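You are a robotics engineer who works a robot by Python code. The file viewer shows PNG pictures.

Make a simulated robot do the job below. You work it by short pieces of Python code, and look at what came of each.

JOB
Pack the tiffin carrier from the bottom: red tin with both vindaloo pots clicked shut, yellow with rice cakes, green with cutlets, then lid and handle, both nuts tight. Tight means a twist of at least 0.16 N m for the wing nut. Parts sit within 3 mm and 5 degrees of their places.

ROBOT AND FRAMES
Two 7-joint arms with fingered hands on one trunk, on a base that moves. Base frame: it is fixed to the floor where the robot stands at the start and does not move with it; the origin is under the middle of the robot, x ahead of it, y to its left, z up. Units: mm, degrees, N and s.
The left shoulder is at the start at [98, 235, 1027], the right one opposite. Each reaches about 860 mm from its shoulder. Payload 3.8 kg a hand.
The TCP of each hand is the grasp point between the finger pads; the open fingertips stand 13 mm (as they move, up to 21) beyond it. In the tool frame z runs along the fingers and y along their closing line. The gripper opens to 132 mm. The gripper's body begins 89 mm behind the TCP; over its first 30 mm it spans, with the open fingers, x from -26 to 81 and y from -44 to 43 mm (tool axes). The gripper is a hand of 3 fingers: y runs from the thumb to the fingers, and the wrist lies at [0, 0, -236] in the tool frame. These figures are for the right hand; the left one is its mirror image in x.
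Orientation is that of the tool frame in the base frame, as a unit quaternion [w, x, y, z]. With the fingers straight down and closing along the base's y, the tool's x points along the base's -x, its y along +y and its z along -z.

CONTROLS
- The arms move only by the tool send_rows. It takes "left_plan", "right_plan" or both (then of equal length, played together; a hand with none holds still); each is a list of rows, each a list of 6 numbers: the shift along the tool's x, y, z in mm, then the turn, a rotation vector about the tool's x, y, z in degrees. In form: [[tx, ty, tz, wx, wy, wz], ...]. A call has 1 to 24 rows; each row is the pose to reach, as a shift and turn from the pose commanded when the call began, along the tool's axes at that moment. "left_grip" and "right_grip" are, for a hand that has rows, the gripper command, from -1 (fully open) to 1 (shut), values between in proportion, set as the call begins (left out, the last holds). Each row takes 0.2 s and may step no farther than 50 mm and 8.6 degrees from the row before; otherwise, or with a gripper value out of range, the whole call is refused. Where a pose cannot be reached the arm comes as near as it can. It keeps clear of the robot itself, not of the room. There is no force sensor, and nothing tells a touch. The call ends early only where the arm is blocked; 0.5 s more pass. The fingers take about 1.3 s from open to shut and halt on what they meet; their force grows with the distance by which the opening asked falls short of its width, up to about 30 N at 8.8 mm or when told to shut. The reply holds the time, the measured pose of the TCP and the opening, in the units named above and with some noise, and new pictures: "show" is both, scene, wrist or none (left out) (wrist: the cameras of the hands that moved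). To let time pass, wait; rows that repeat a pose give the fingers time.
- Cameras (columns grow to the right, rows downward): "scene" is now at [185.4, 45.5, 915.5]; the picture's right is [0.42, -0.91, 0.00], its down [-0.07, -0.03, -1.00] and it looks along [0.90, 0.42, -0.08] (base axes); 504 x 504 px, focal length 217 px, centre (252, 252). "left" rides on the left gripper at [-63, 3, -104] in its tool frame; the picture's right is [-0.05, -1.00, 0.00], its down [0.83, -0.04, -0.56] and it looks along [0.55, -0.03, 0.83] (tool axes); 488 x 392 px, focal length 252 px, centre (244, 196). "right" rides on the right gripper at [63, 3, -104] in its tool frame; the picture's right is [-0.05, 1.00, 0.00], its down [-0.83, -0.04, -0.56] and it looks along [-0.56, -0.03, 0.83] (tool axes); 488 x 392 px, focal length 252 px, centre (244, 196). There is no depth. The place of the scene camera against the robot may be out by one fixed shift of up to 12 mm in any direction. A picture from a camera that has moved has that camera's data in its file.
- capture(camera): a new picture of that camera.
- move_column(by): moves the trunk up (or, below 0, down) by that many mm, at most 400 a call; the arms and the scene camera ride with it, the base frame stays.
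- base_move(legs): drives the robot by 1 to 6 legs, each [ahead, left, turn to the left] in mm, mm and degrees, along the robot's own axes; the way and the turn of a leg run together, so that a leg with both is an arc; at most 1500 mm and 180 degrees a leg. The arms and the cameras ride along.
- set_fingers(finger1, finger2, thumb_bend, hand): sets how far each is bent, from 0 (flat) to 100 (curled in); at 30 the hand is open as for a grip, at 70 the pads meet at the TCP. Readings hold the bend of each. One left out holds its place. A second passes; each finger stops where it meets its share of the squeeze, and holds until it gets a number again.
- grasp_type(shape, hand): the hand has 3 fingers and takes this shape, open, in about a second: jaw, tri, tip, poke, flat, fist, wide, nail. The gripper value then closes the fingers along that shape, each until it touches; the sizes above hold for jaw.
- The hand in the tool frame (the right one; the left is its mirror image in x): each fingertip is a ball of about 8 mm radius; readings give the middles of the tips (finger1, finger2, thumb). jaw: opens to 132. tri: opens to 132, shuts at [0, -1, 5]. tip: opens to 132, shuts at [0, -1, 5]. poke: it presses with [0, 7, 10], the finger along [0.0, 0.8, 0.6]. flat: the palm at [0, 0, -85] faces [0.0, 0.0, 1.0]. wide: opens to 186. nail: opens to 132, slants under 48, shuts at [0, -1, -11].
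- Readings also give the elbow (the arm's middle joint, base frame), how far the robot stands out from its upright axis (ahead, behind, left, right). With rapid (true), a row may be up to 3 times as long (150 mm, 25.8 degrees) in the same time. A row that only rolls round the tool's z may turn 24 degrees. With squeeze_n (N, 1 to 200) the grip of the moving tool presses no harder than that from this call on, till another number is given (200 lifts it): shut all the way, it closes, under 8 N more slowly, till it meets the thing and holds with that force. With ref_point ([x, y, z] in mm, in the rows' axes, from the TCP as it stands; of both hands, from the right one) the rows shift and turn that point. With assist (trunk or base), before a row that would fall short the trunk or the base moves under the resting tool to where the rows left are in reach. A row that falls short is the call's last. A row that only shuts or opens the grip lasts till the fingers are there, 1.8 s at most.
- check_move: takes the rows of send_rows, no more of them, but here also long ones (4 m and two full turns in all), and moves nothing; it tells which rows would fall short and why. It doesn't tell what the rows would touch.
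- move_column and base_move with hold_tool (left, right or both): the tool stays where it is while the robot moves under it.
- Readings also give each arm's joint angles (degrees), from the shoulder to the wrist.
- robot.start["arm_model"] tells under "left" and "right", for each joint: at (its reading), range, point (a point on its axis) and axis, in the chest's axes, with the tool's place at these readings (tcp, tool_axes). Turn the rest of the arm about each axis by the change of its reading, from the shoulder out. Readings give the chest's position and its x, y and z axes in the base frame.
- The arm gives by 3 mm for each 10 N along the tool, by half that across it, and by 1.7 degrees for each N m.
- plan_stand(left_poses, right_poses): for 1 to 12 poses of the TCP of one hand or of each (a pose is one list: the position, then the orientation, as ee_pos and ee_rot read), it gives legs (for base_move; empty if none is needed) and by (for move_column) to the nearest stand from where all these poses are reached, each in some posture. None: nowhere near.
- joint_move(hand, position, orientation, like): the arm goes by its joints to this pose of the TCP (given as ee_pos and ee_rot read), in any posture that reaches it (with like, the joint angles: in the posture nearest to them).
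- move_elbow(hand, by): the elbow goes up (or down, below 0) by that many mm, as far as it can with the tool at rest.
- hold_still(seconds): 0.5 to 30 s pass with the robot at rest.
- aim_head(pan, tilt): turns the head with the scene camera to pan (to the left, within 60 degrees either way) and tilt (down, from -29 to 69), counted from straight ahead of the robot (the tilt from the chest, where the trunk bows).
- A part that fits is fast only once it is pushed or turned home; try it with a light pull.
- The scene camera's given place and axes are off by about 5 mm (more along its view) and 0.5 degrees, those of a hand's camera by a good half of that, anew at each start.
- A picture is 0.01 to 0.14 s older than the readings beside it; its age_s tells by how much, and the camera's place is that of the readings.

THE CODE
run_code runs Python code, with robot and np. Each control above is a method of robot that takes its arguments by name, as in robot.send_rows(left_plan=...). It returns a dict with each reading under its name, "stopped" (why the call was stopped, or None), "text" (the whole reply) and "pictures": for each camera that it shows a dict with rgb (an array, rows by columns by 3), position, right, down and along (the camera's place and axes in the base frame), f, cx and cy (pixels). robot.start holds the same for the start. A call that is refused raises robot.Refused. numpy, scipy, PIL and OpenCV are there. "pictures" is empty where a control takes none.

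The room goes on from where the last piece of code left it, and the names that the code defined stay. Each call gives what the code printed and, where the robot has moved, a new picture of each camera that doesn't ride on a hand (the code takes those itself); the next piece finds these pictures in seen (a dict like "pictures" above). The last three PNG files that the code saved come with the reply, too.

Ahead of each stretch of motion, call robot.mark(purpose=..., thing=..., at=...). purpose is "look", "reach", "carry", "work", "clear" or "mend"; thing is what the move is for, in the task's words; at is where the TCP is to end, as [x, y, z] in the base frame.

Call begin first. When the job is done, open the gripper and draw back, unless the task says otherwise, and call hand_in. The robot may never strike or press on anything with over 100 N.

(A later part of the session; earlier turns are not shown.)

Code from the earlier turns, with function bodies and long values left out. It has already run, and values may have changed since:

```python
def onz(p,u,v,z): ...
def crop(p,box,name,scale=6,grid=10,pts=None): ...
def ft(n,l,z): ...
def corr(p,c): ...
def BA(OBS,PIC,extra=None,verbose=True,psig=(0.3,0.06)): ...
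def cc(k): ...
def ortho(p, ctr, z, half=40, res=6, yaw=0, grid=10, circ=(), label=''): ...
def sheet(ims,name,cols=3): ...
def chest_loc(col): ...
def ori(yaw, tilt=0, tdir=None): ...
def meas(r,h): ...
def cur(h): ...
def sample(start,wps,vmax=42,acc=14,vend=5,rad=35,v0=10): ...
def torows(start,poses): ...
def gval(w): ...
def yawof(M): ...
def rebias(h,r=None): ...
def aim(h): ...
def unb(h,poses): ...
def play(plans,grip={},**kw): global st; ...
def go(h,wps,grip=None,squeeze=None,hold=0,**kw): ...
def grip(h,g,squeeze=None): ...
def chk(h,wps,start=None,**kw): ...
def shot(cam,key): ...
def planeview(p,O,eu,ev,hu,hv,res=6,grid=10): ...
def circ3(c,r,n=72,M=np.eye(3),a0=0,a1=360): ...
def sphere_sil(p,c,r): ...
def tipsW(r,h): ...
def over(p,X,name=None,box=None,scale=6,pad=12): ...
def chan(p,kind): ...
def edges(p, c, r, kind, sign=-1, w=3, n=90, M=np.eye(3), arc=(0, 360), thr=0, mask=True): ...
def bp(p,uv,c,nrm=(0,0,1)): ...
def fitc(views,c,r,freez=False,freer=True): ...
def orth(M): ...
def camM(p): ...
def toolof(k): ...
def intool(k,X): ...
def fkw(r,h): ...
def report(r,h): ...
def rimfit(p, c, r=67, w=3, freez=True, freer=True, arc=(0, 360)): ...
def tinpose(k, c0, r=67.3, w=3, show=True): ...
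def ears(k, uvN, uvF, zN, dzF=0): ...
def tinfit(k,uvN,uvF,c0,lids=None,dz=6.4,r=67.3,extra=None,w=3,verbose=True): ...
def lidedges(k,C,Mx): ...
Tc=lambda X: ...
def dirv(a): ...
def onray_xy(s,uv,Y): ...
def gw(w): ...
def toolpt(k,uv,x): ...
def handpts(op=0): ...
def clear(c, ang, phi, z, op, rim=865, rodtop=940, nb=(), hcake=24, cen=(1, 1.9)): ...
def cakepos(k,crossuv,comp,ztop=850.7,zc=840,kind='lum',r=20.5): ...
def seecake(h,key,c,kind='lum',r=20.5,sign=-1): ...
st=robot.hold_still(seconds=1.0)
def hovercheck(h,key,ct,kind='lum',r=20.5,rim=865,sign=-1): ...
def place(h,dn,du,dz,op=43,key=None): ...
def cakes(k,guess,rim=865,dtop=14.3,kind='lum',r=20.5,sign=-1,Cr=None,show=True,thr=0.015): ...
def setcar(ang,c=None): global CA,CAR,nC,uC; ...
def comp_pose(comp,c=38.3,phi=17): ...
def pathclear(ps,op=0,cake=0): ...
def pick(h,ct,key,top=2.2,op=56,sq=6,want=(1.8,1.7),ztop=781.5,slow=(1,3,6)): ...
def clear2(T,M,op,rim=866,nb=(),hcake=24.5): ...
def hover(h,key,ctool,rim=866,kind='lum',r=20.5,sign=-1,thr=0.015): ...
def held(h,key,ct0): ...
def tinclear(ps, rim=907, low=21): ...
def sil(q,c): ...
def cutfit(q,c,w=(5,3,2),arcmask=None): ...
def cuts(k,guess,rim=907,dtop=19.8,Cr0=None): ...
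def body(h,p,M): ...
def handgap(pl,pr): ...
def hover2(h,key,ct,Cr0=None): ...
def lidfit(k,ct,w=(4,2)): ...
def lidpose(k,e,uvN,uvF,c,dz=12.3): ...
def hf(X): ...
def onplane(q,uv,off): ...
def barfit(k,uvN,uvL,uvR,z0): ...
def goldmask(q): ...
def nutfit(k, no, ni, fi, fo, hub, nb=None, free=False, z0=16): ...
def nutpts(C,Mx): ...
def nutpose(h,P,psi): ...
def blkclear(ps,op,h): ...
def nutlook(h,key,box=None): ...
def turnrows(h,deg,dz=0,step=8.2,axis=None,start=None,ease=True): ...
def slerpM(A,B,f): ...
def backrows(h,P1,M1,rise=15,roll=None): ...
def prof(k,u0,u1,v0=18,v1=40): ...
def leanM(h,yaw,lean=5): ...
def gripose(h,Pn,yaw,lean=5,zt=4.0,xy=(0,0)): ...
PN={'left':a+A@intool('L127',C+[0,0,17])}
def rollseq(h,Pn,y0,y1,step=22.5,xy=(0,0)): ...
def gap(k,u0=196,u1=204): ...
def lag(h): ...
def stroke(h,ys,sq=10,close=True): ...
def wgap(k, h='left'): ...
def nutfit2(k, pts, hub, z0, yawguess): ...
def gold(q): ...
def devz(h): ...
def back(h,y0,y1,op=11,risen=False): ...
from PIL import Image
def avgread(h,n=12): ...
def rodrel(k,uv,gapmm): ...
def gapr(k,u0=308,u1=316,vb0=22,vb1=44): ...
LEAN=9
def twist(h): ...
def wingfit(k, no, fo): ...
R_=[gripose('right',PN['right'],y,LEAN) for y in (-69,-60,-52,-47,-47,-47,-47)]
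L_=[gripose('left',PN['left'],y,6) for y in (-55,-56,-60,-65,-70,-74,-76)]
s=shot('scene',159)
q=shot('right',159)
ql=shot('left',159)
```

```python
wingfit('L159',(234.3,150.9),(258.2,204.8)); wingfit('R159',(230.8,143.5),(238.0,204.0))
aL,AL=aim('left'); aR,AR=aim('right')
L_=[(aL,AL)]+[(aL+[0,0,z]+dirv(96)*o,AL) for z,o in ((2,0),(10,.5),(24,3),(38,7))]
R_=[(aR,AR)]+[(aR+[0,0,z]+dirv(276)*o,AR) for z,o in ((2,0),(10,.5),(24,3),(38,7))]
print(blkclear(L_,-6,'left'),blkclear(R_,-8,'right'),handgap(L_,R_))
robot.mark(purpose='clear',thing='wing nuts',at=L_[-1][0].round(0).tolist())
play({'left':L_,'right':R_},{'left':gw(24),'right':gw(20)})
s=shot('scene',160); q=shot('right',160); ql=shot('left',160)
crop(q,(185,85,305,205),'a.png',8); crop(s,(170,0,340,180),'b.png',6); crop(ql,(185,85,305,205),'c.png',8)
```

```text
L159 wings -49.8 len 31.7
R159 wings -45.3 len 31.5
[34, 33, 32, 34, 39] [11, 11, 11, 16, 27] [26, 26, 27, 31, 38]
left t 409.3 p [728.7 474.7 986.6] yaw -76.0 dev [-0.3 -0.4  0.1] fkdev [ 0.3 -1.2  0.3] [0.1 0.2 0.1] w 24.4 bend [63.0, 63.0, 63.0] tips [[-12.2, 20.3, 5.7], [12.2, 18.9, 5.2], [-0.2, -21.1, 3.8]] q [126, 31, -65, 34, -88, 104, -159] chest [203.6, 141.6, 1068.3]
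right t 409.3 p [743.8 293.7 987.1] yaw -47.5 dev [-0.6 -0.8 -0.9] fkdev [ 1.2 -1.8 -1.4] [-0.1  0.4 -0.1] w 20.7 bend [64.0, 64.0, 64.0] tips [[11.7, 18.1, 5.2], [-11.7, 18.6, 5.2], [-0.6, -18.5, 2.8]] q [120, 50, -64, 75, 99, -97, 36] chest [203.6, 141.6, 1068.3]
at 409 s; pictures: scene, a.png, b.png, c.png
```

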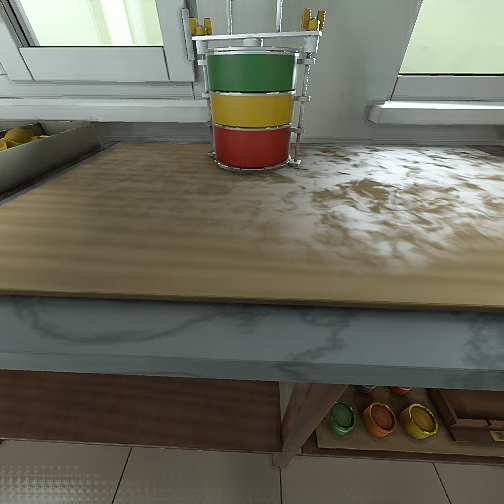

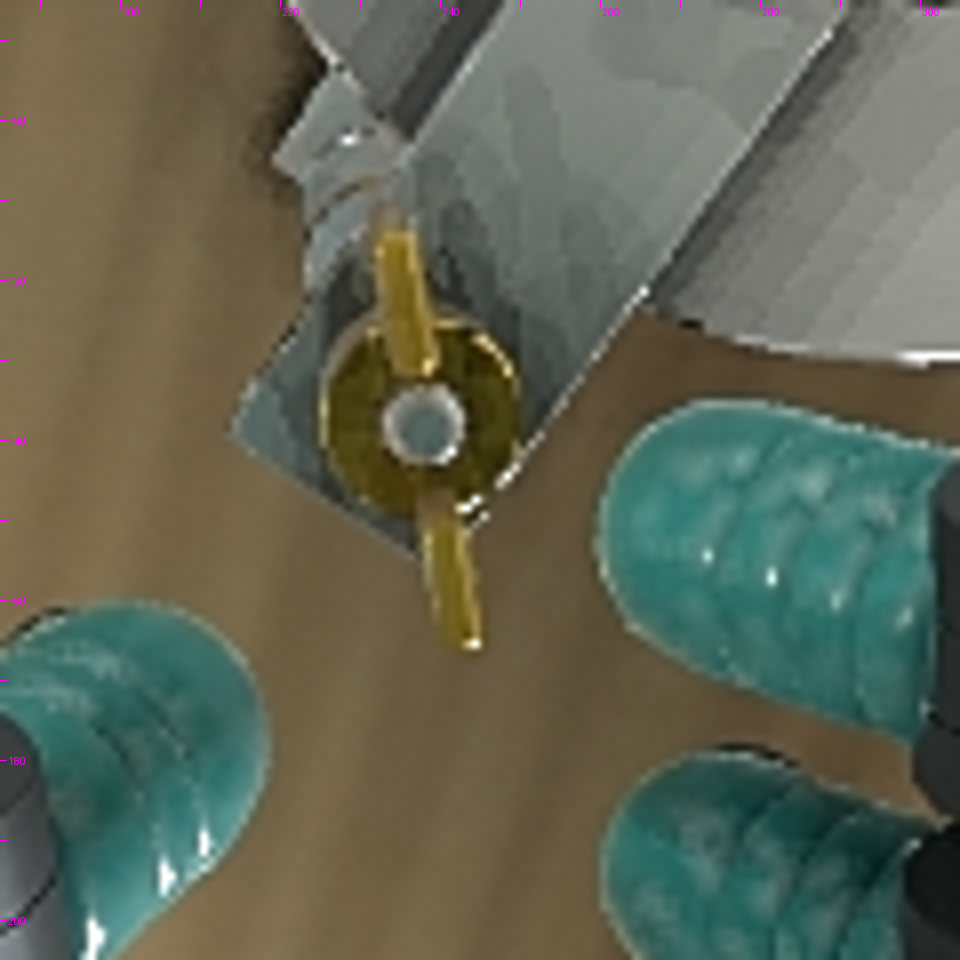

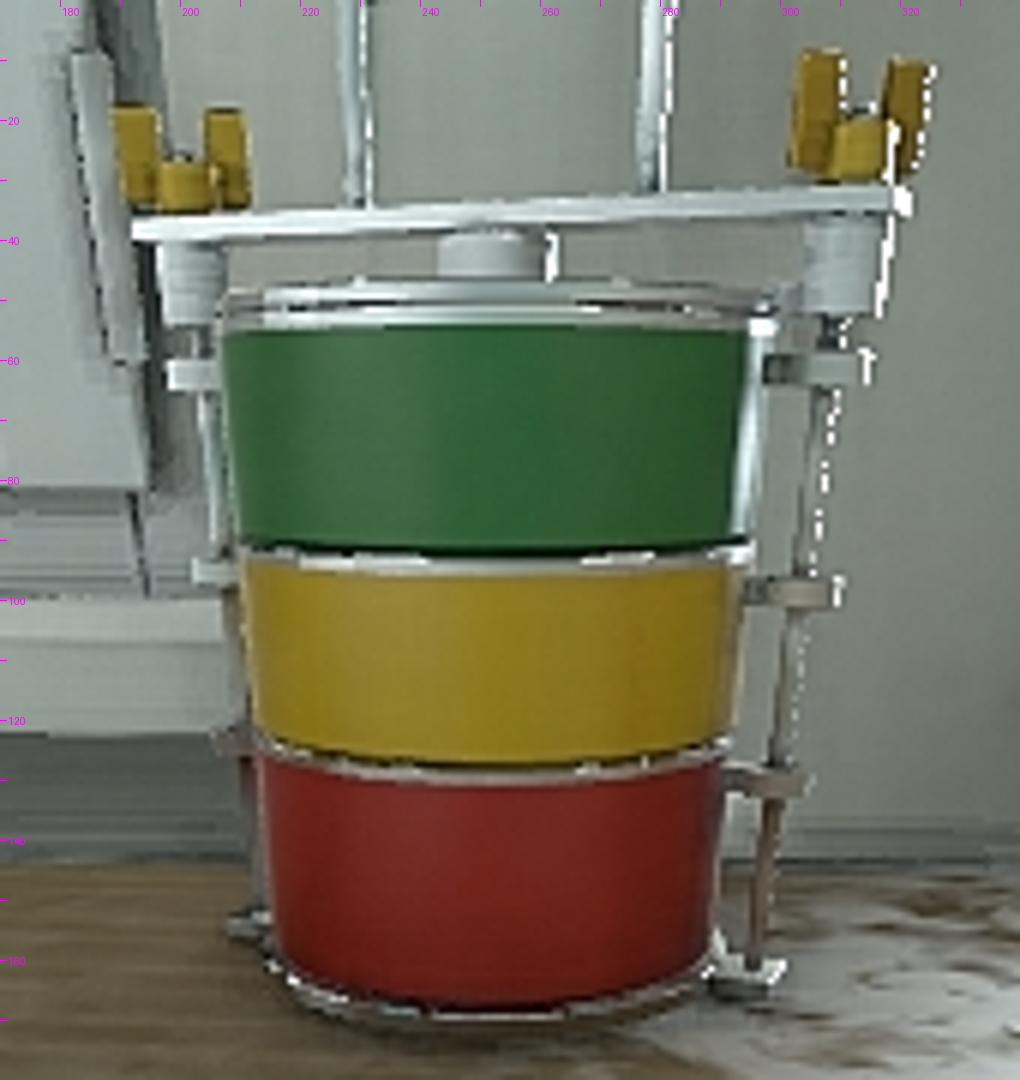

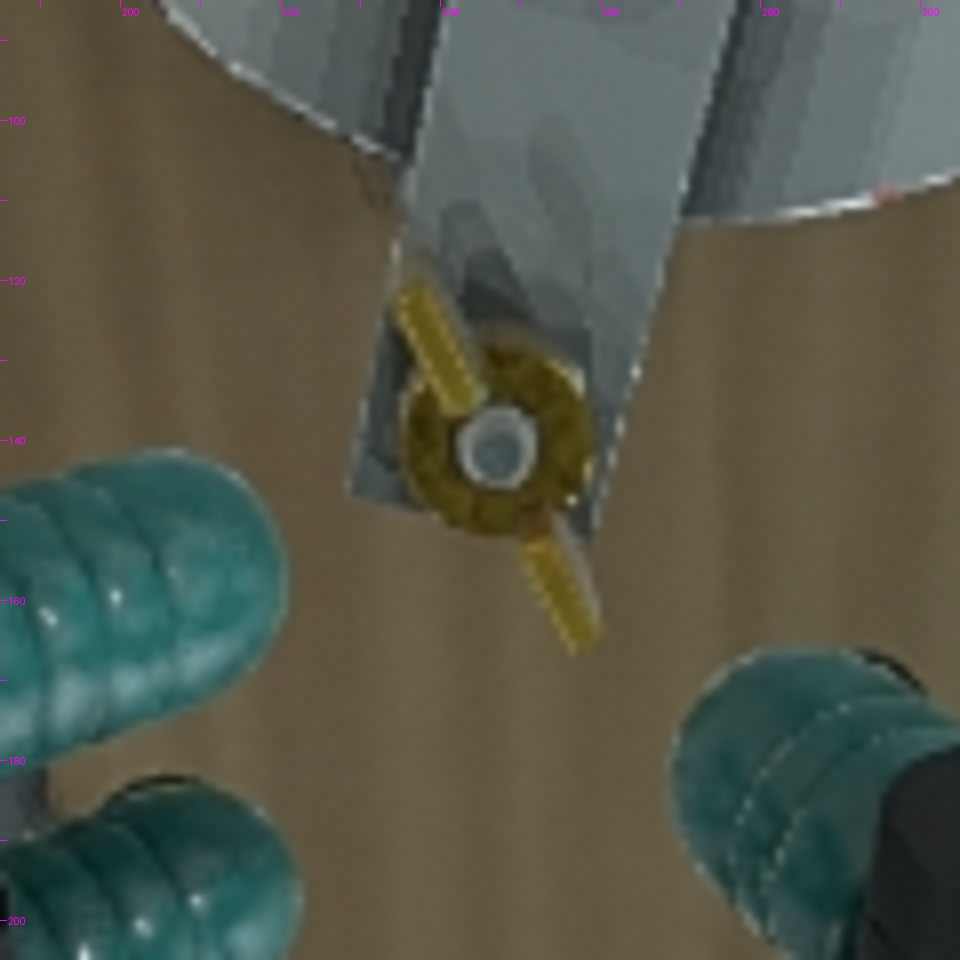

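```python
def ang(k,a_,b_,z):
    a=np.array(onz(cc(k),a_[0],a_[1],z)).ravel(); b=np.array(onz(cc(k),b_[0],b_[1],z)).ravel(); d=a-b
    return round(float(np.degrees(np.arctan2(d[1],d[0]))%180),1),round(float(np.linalg.norm(d)),1)
print('R160 wings',ang('R160',(234.1,114.0),(243.1,166.3),946),'bar',ang('R160',(291,87),(252,145),928))
print('R158 wings',ang('R158',(213.9,146.7),(252.5,196.3),946),'bar',ang('R158',(261.6,115),(257.2,142),928),ang('R158',(218.8,115),(217.3,137.5),928))
print('L160 wings',ang('L160',(236.0,121.0),(258.3,165.9),945),'bar',ang('L160',(239.5,85),(228.5,146.5),927),ang('L160',(276.5,85),(259,152),927))
print('L159 wings',ang('L159',(234.3,150.9),(258.2,204.8),945),'bar',ang('L159',(237.3,115),(231.8,142),927),ang('L159',(280.6,115),(265.6,165),927))
Image.fromarray(np.asarray(q['rgb'])).resize((976,784),Image.LANCZOS).save('a.png'); Image.fromarray(np.asarray(ql['rgb'])).resize((976,784),Image.LANCZOS).save('b.png')
aL,AL=aim('left'); aR,AR=aim('right')
wL=[((640,520,1020),AL)]; wR=[((660,205,1020),AR)]
chk('left',wL); chk('right',wR)
```

```text
R160 wings (138.6, 32.3) bar (95.9, 43.6)
R158 wings (138.1, 31.6) bar (94.5, 14.0) (96.1, 11.5)
L160 wings (133.1, 31.8) bar (95.4, 40.1) (94.2, 44.4)
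L159 wings (130.2, 32.3) bar (95.4, 14.5) (94.4, 28.3)
7 rows; max err 0.0 end q [ 121.   53.  -60.   67.  -81.  109. -146.] min [ 121.   34.  -65.   38.  -87.  104. -157.] max [ 125.   53.  -60.   67.  -81.  109. -146.]
every row is in reach
left fingertips at the last pose, as now bent (base frame): [[663.0, 512.0, 1015.0], [656.0, 535.0, 1013.0], [620.0, 514.0, 1016.0]]
7 rows; max err 0.0 end q [119.  68. -58. 105. 108. -99.  51.] min [119.  52. -64.  78.  99. -99.  37.] max [120.  68. -58. 105. 108. -97.  51.]
every row is in reach
right fingertips at the last pose, as now bent (base frame): [[666.0, 226.0, 1019.0], [682.0, 209.0, 1016.0], [647.0, 192.0, 1015.0]]
at 409 s; pictures: scene, a.png, b.png
```

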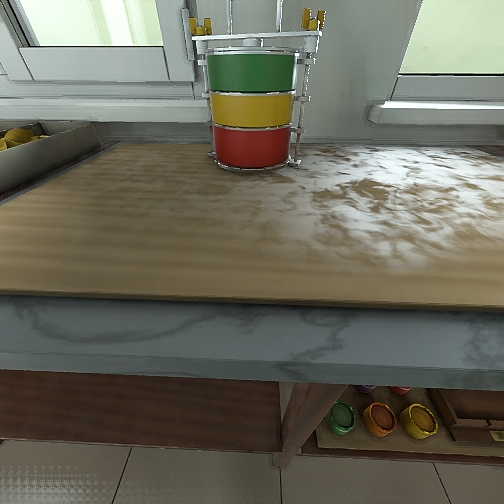

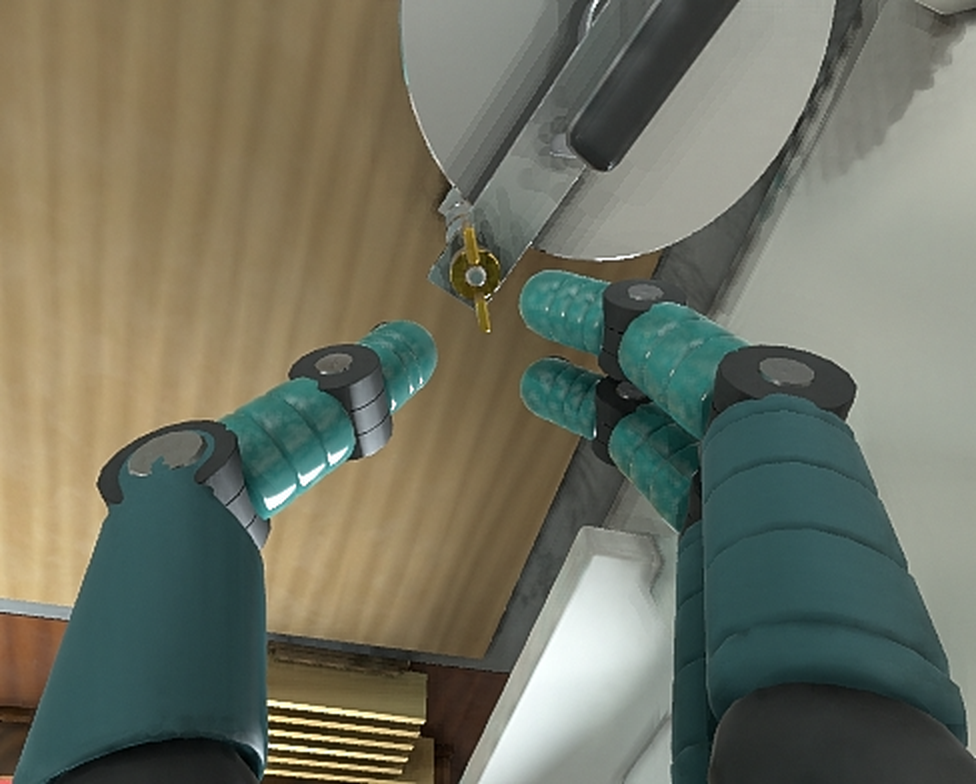

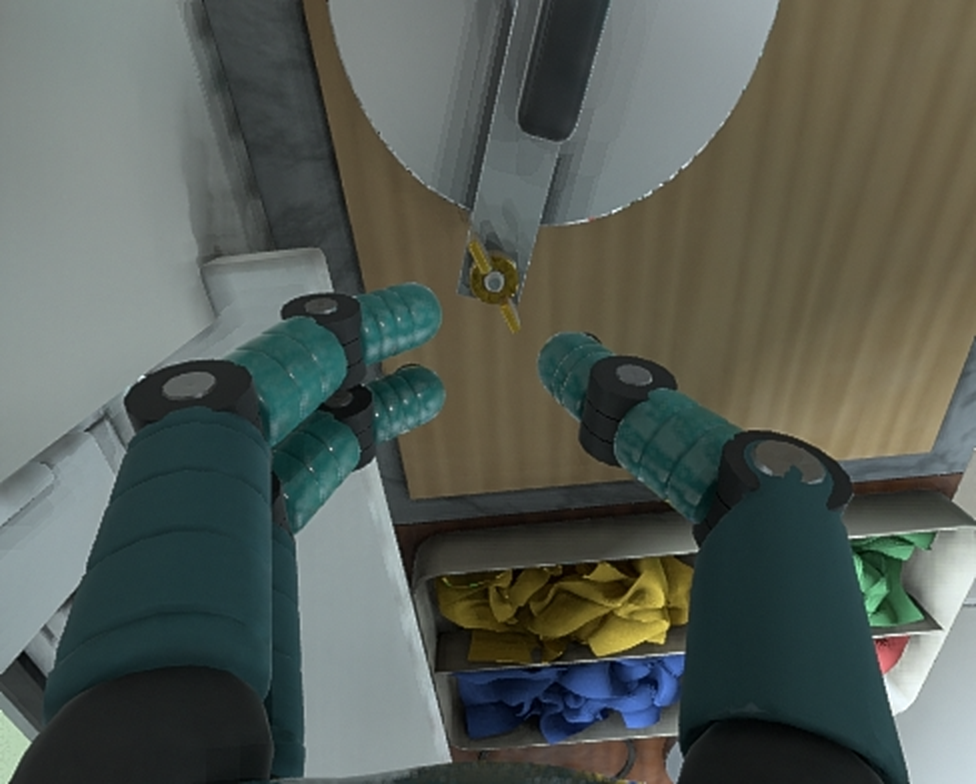

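```python
robot.mark(purpose='clear',thing='tiffin carrier',at=[640,520,1020])
pL=sample(aim('left'),wL,vmax=30); pR=sample(aim('right'),wR,vmax=30)
play({'left':pL,'right':pR},{'left':gw(110),'right':gw(110)})
s=shot('scene',161); q=shot('right',161); ql=shot('left',161)
Image.fromarray(np.asarray(q['rgb'])).resize((976,784),Image.LANCZOS).save('a.png'); Image.fromarray(np.asarray(ql['rgb'])).resize((976,784),Image.LANCZOS).save('c.png'); crop(s,(170,0,340,180),'b.png',6)
```

```text
left t 411.1 p [ 638.9  519.7 1020.1] yaw -75.9 dev [-1.1 -0.3  0.1] fkdev [-0.1 -1.4  0.2] [0.2 0.2 0.1] w 109.2 bend [37.0, 37.0, 37.0] tips [[-12.8, 63.1, 4.6], [11.8, 61.9, 5.6], [0.1, -64.0, 3.6]] q [126, 55, -68, 67, -76, 106, -146] chest [204.8, 142.7, 1060.9]
right t 411.1 p [ 660.5  205.  1021.8] yaw -47.5 dev [0.5 0.  1.8] fkdev [ 2.4 -1.4  1.9] [-0.1  0.2 -0.1] w 109.8 bend [37.0, 37.0, 37.0] tips [[11.7, 62.9, 6.1], [-12.2, 62.4, 5.2], [0.2, -63.9, 4.2]] q [122, 69, -60, 104, 110, -99, 50] chest [204.8, 142.7, 1060.9]
at 411 s; pictures: scene, a.png, c.png, b.png
```

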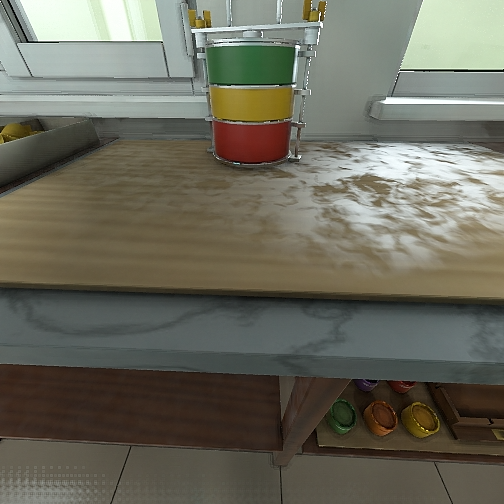

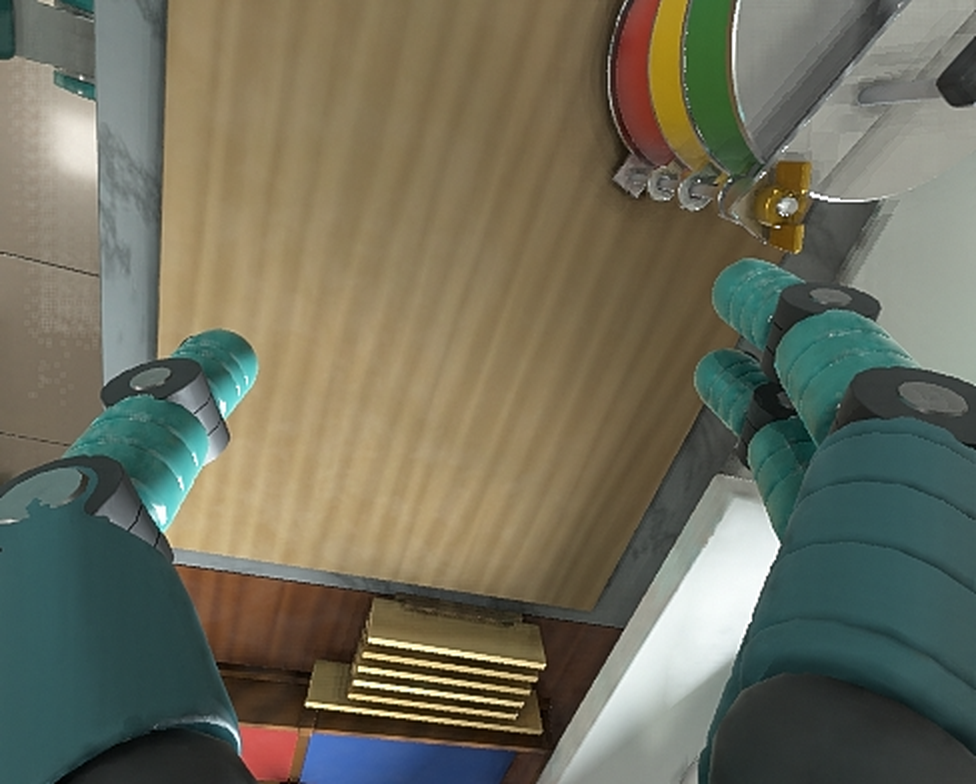

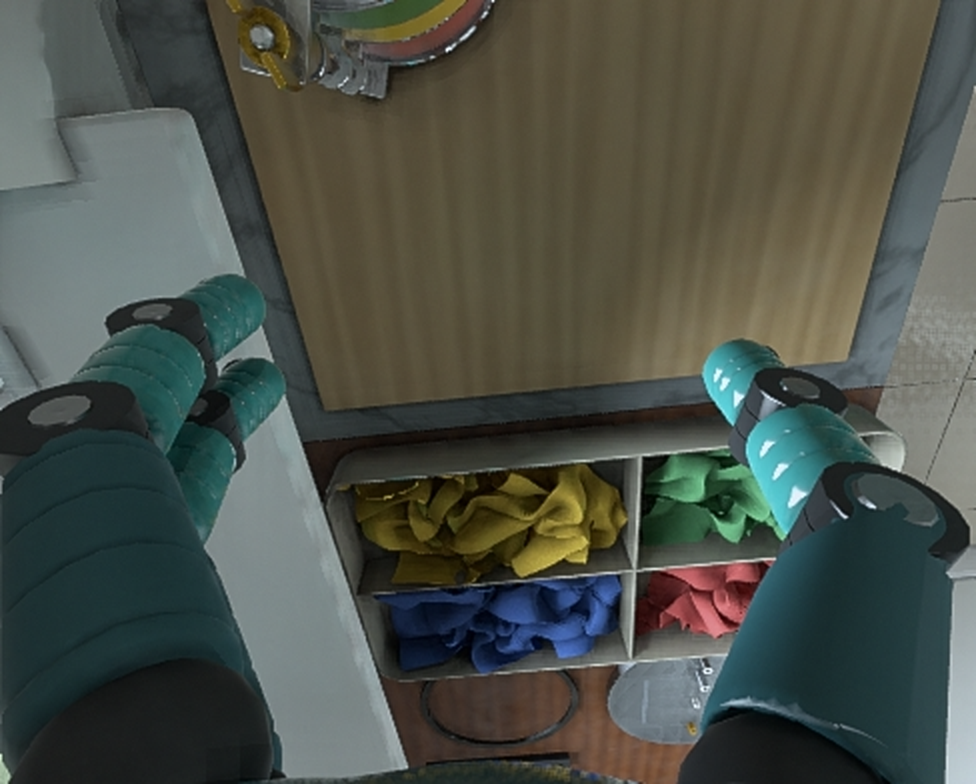

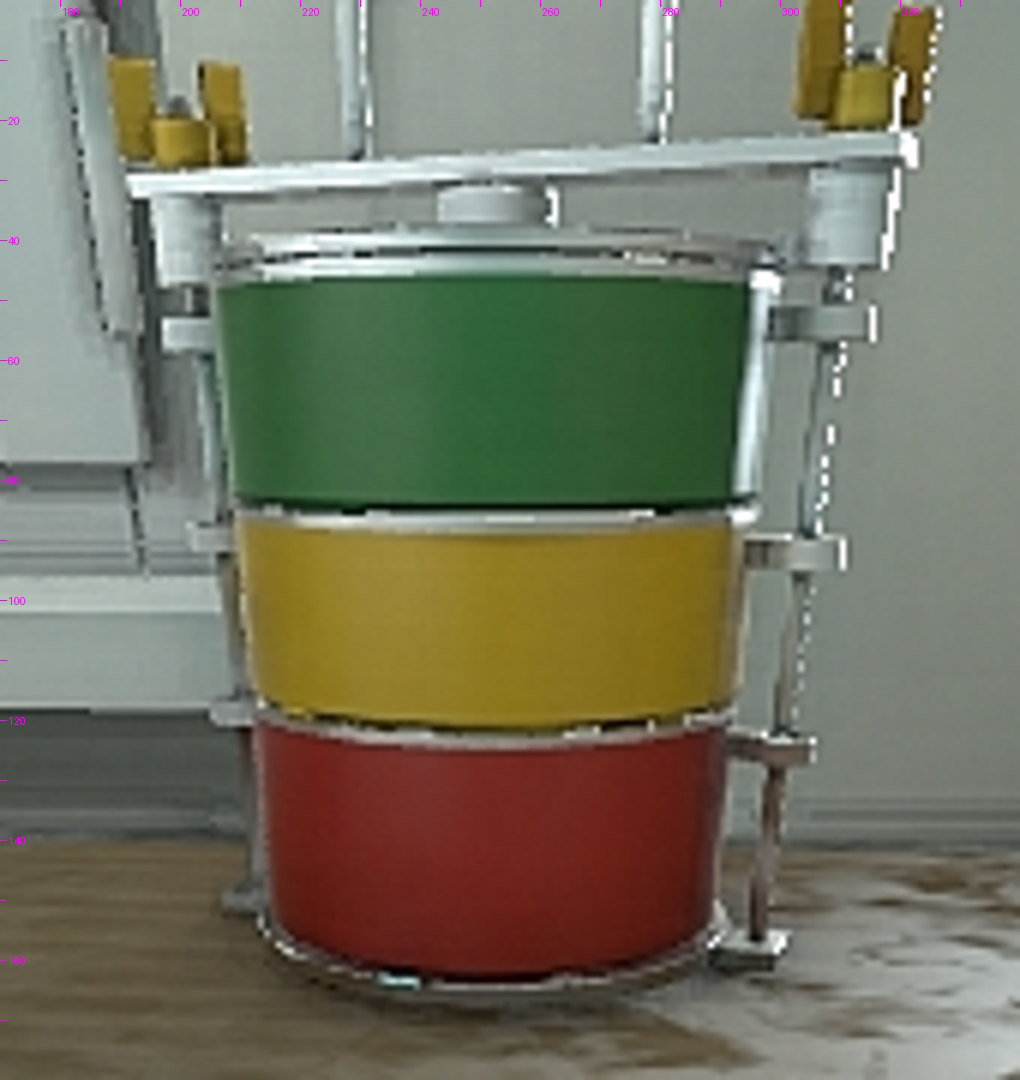

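Request:
hand_in()

```text
Handed in.
```

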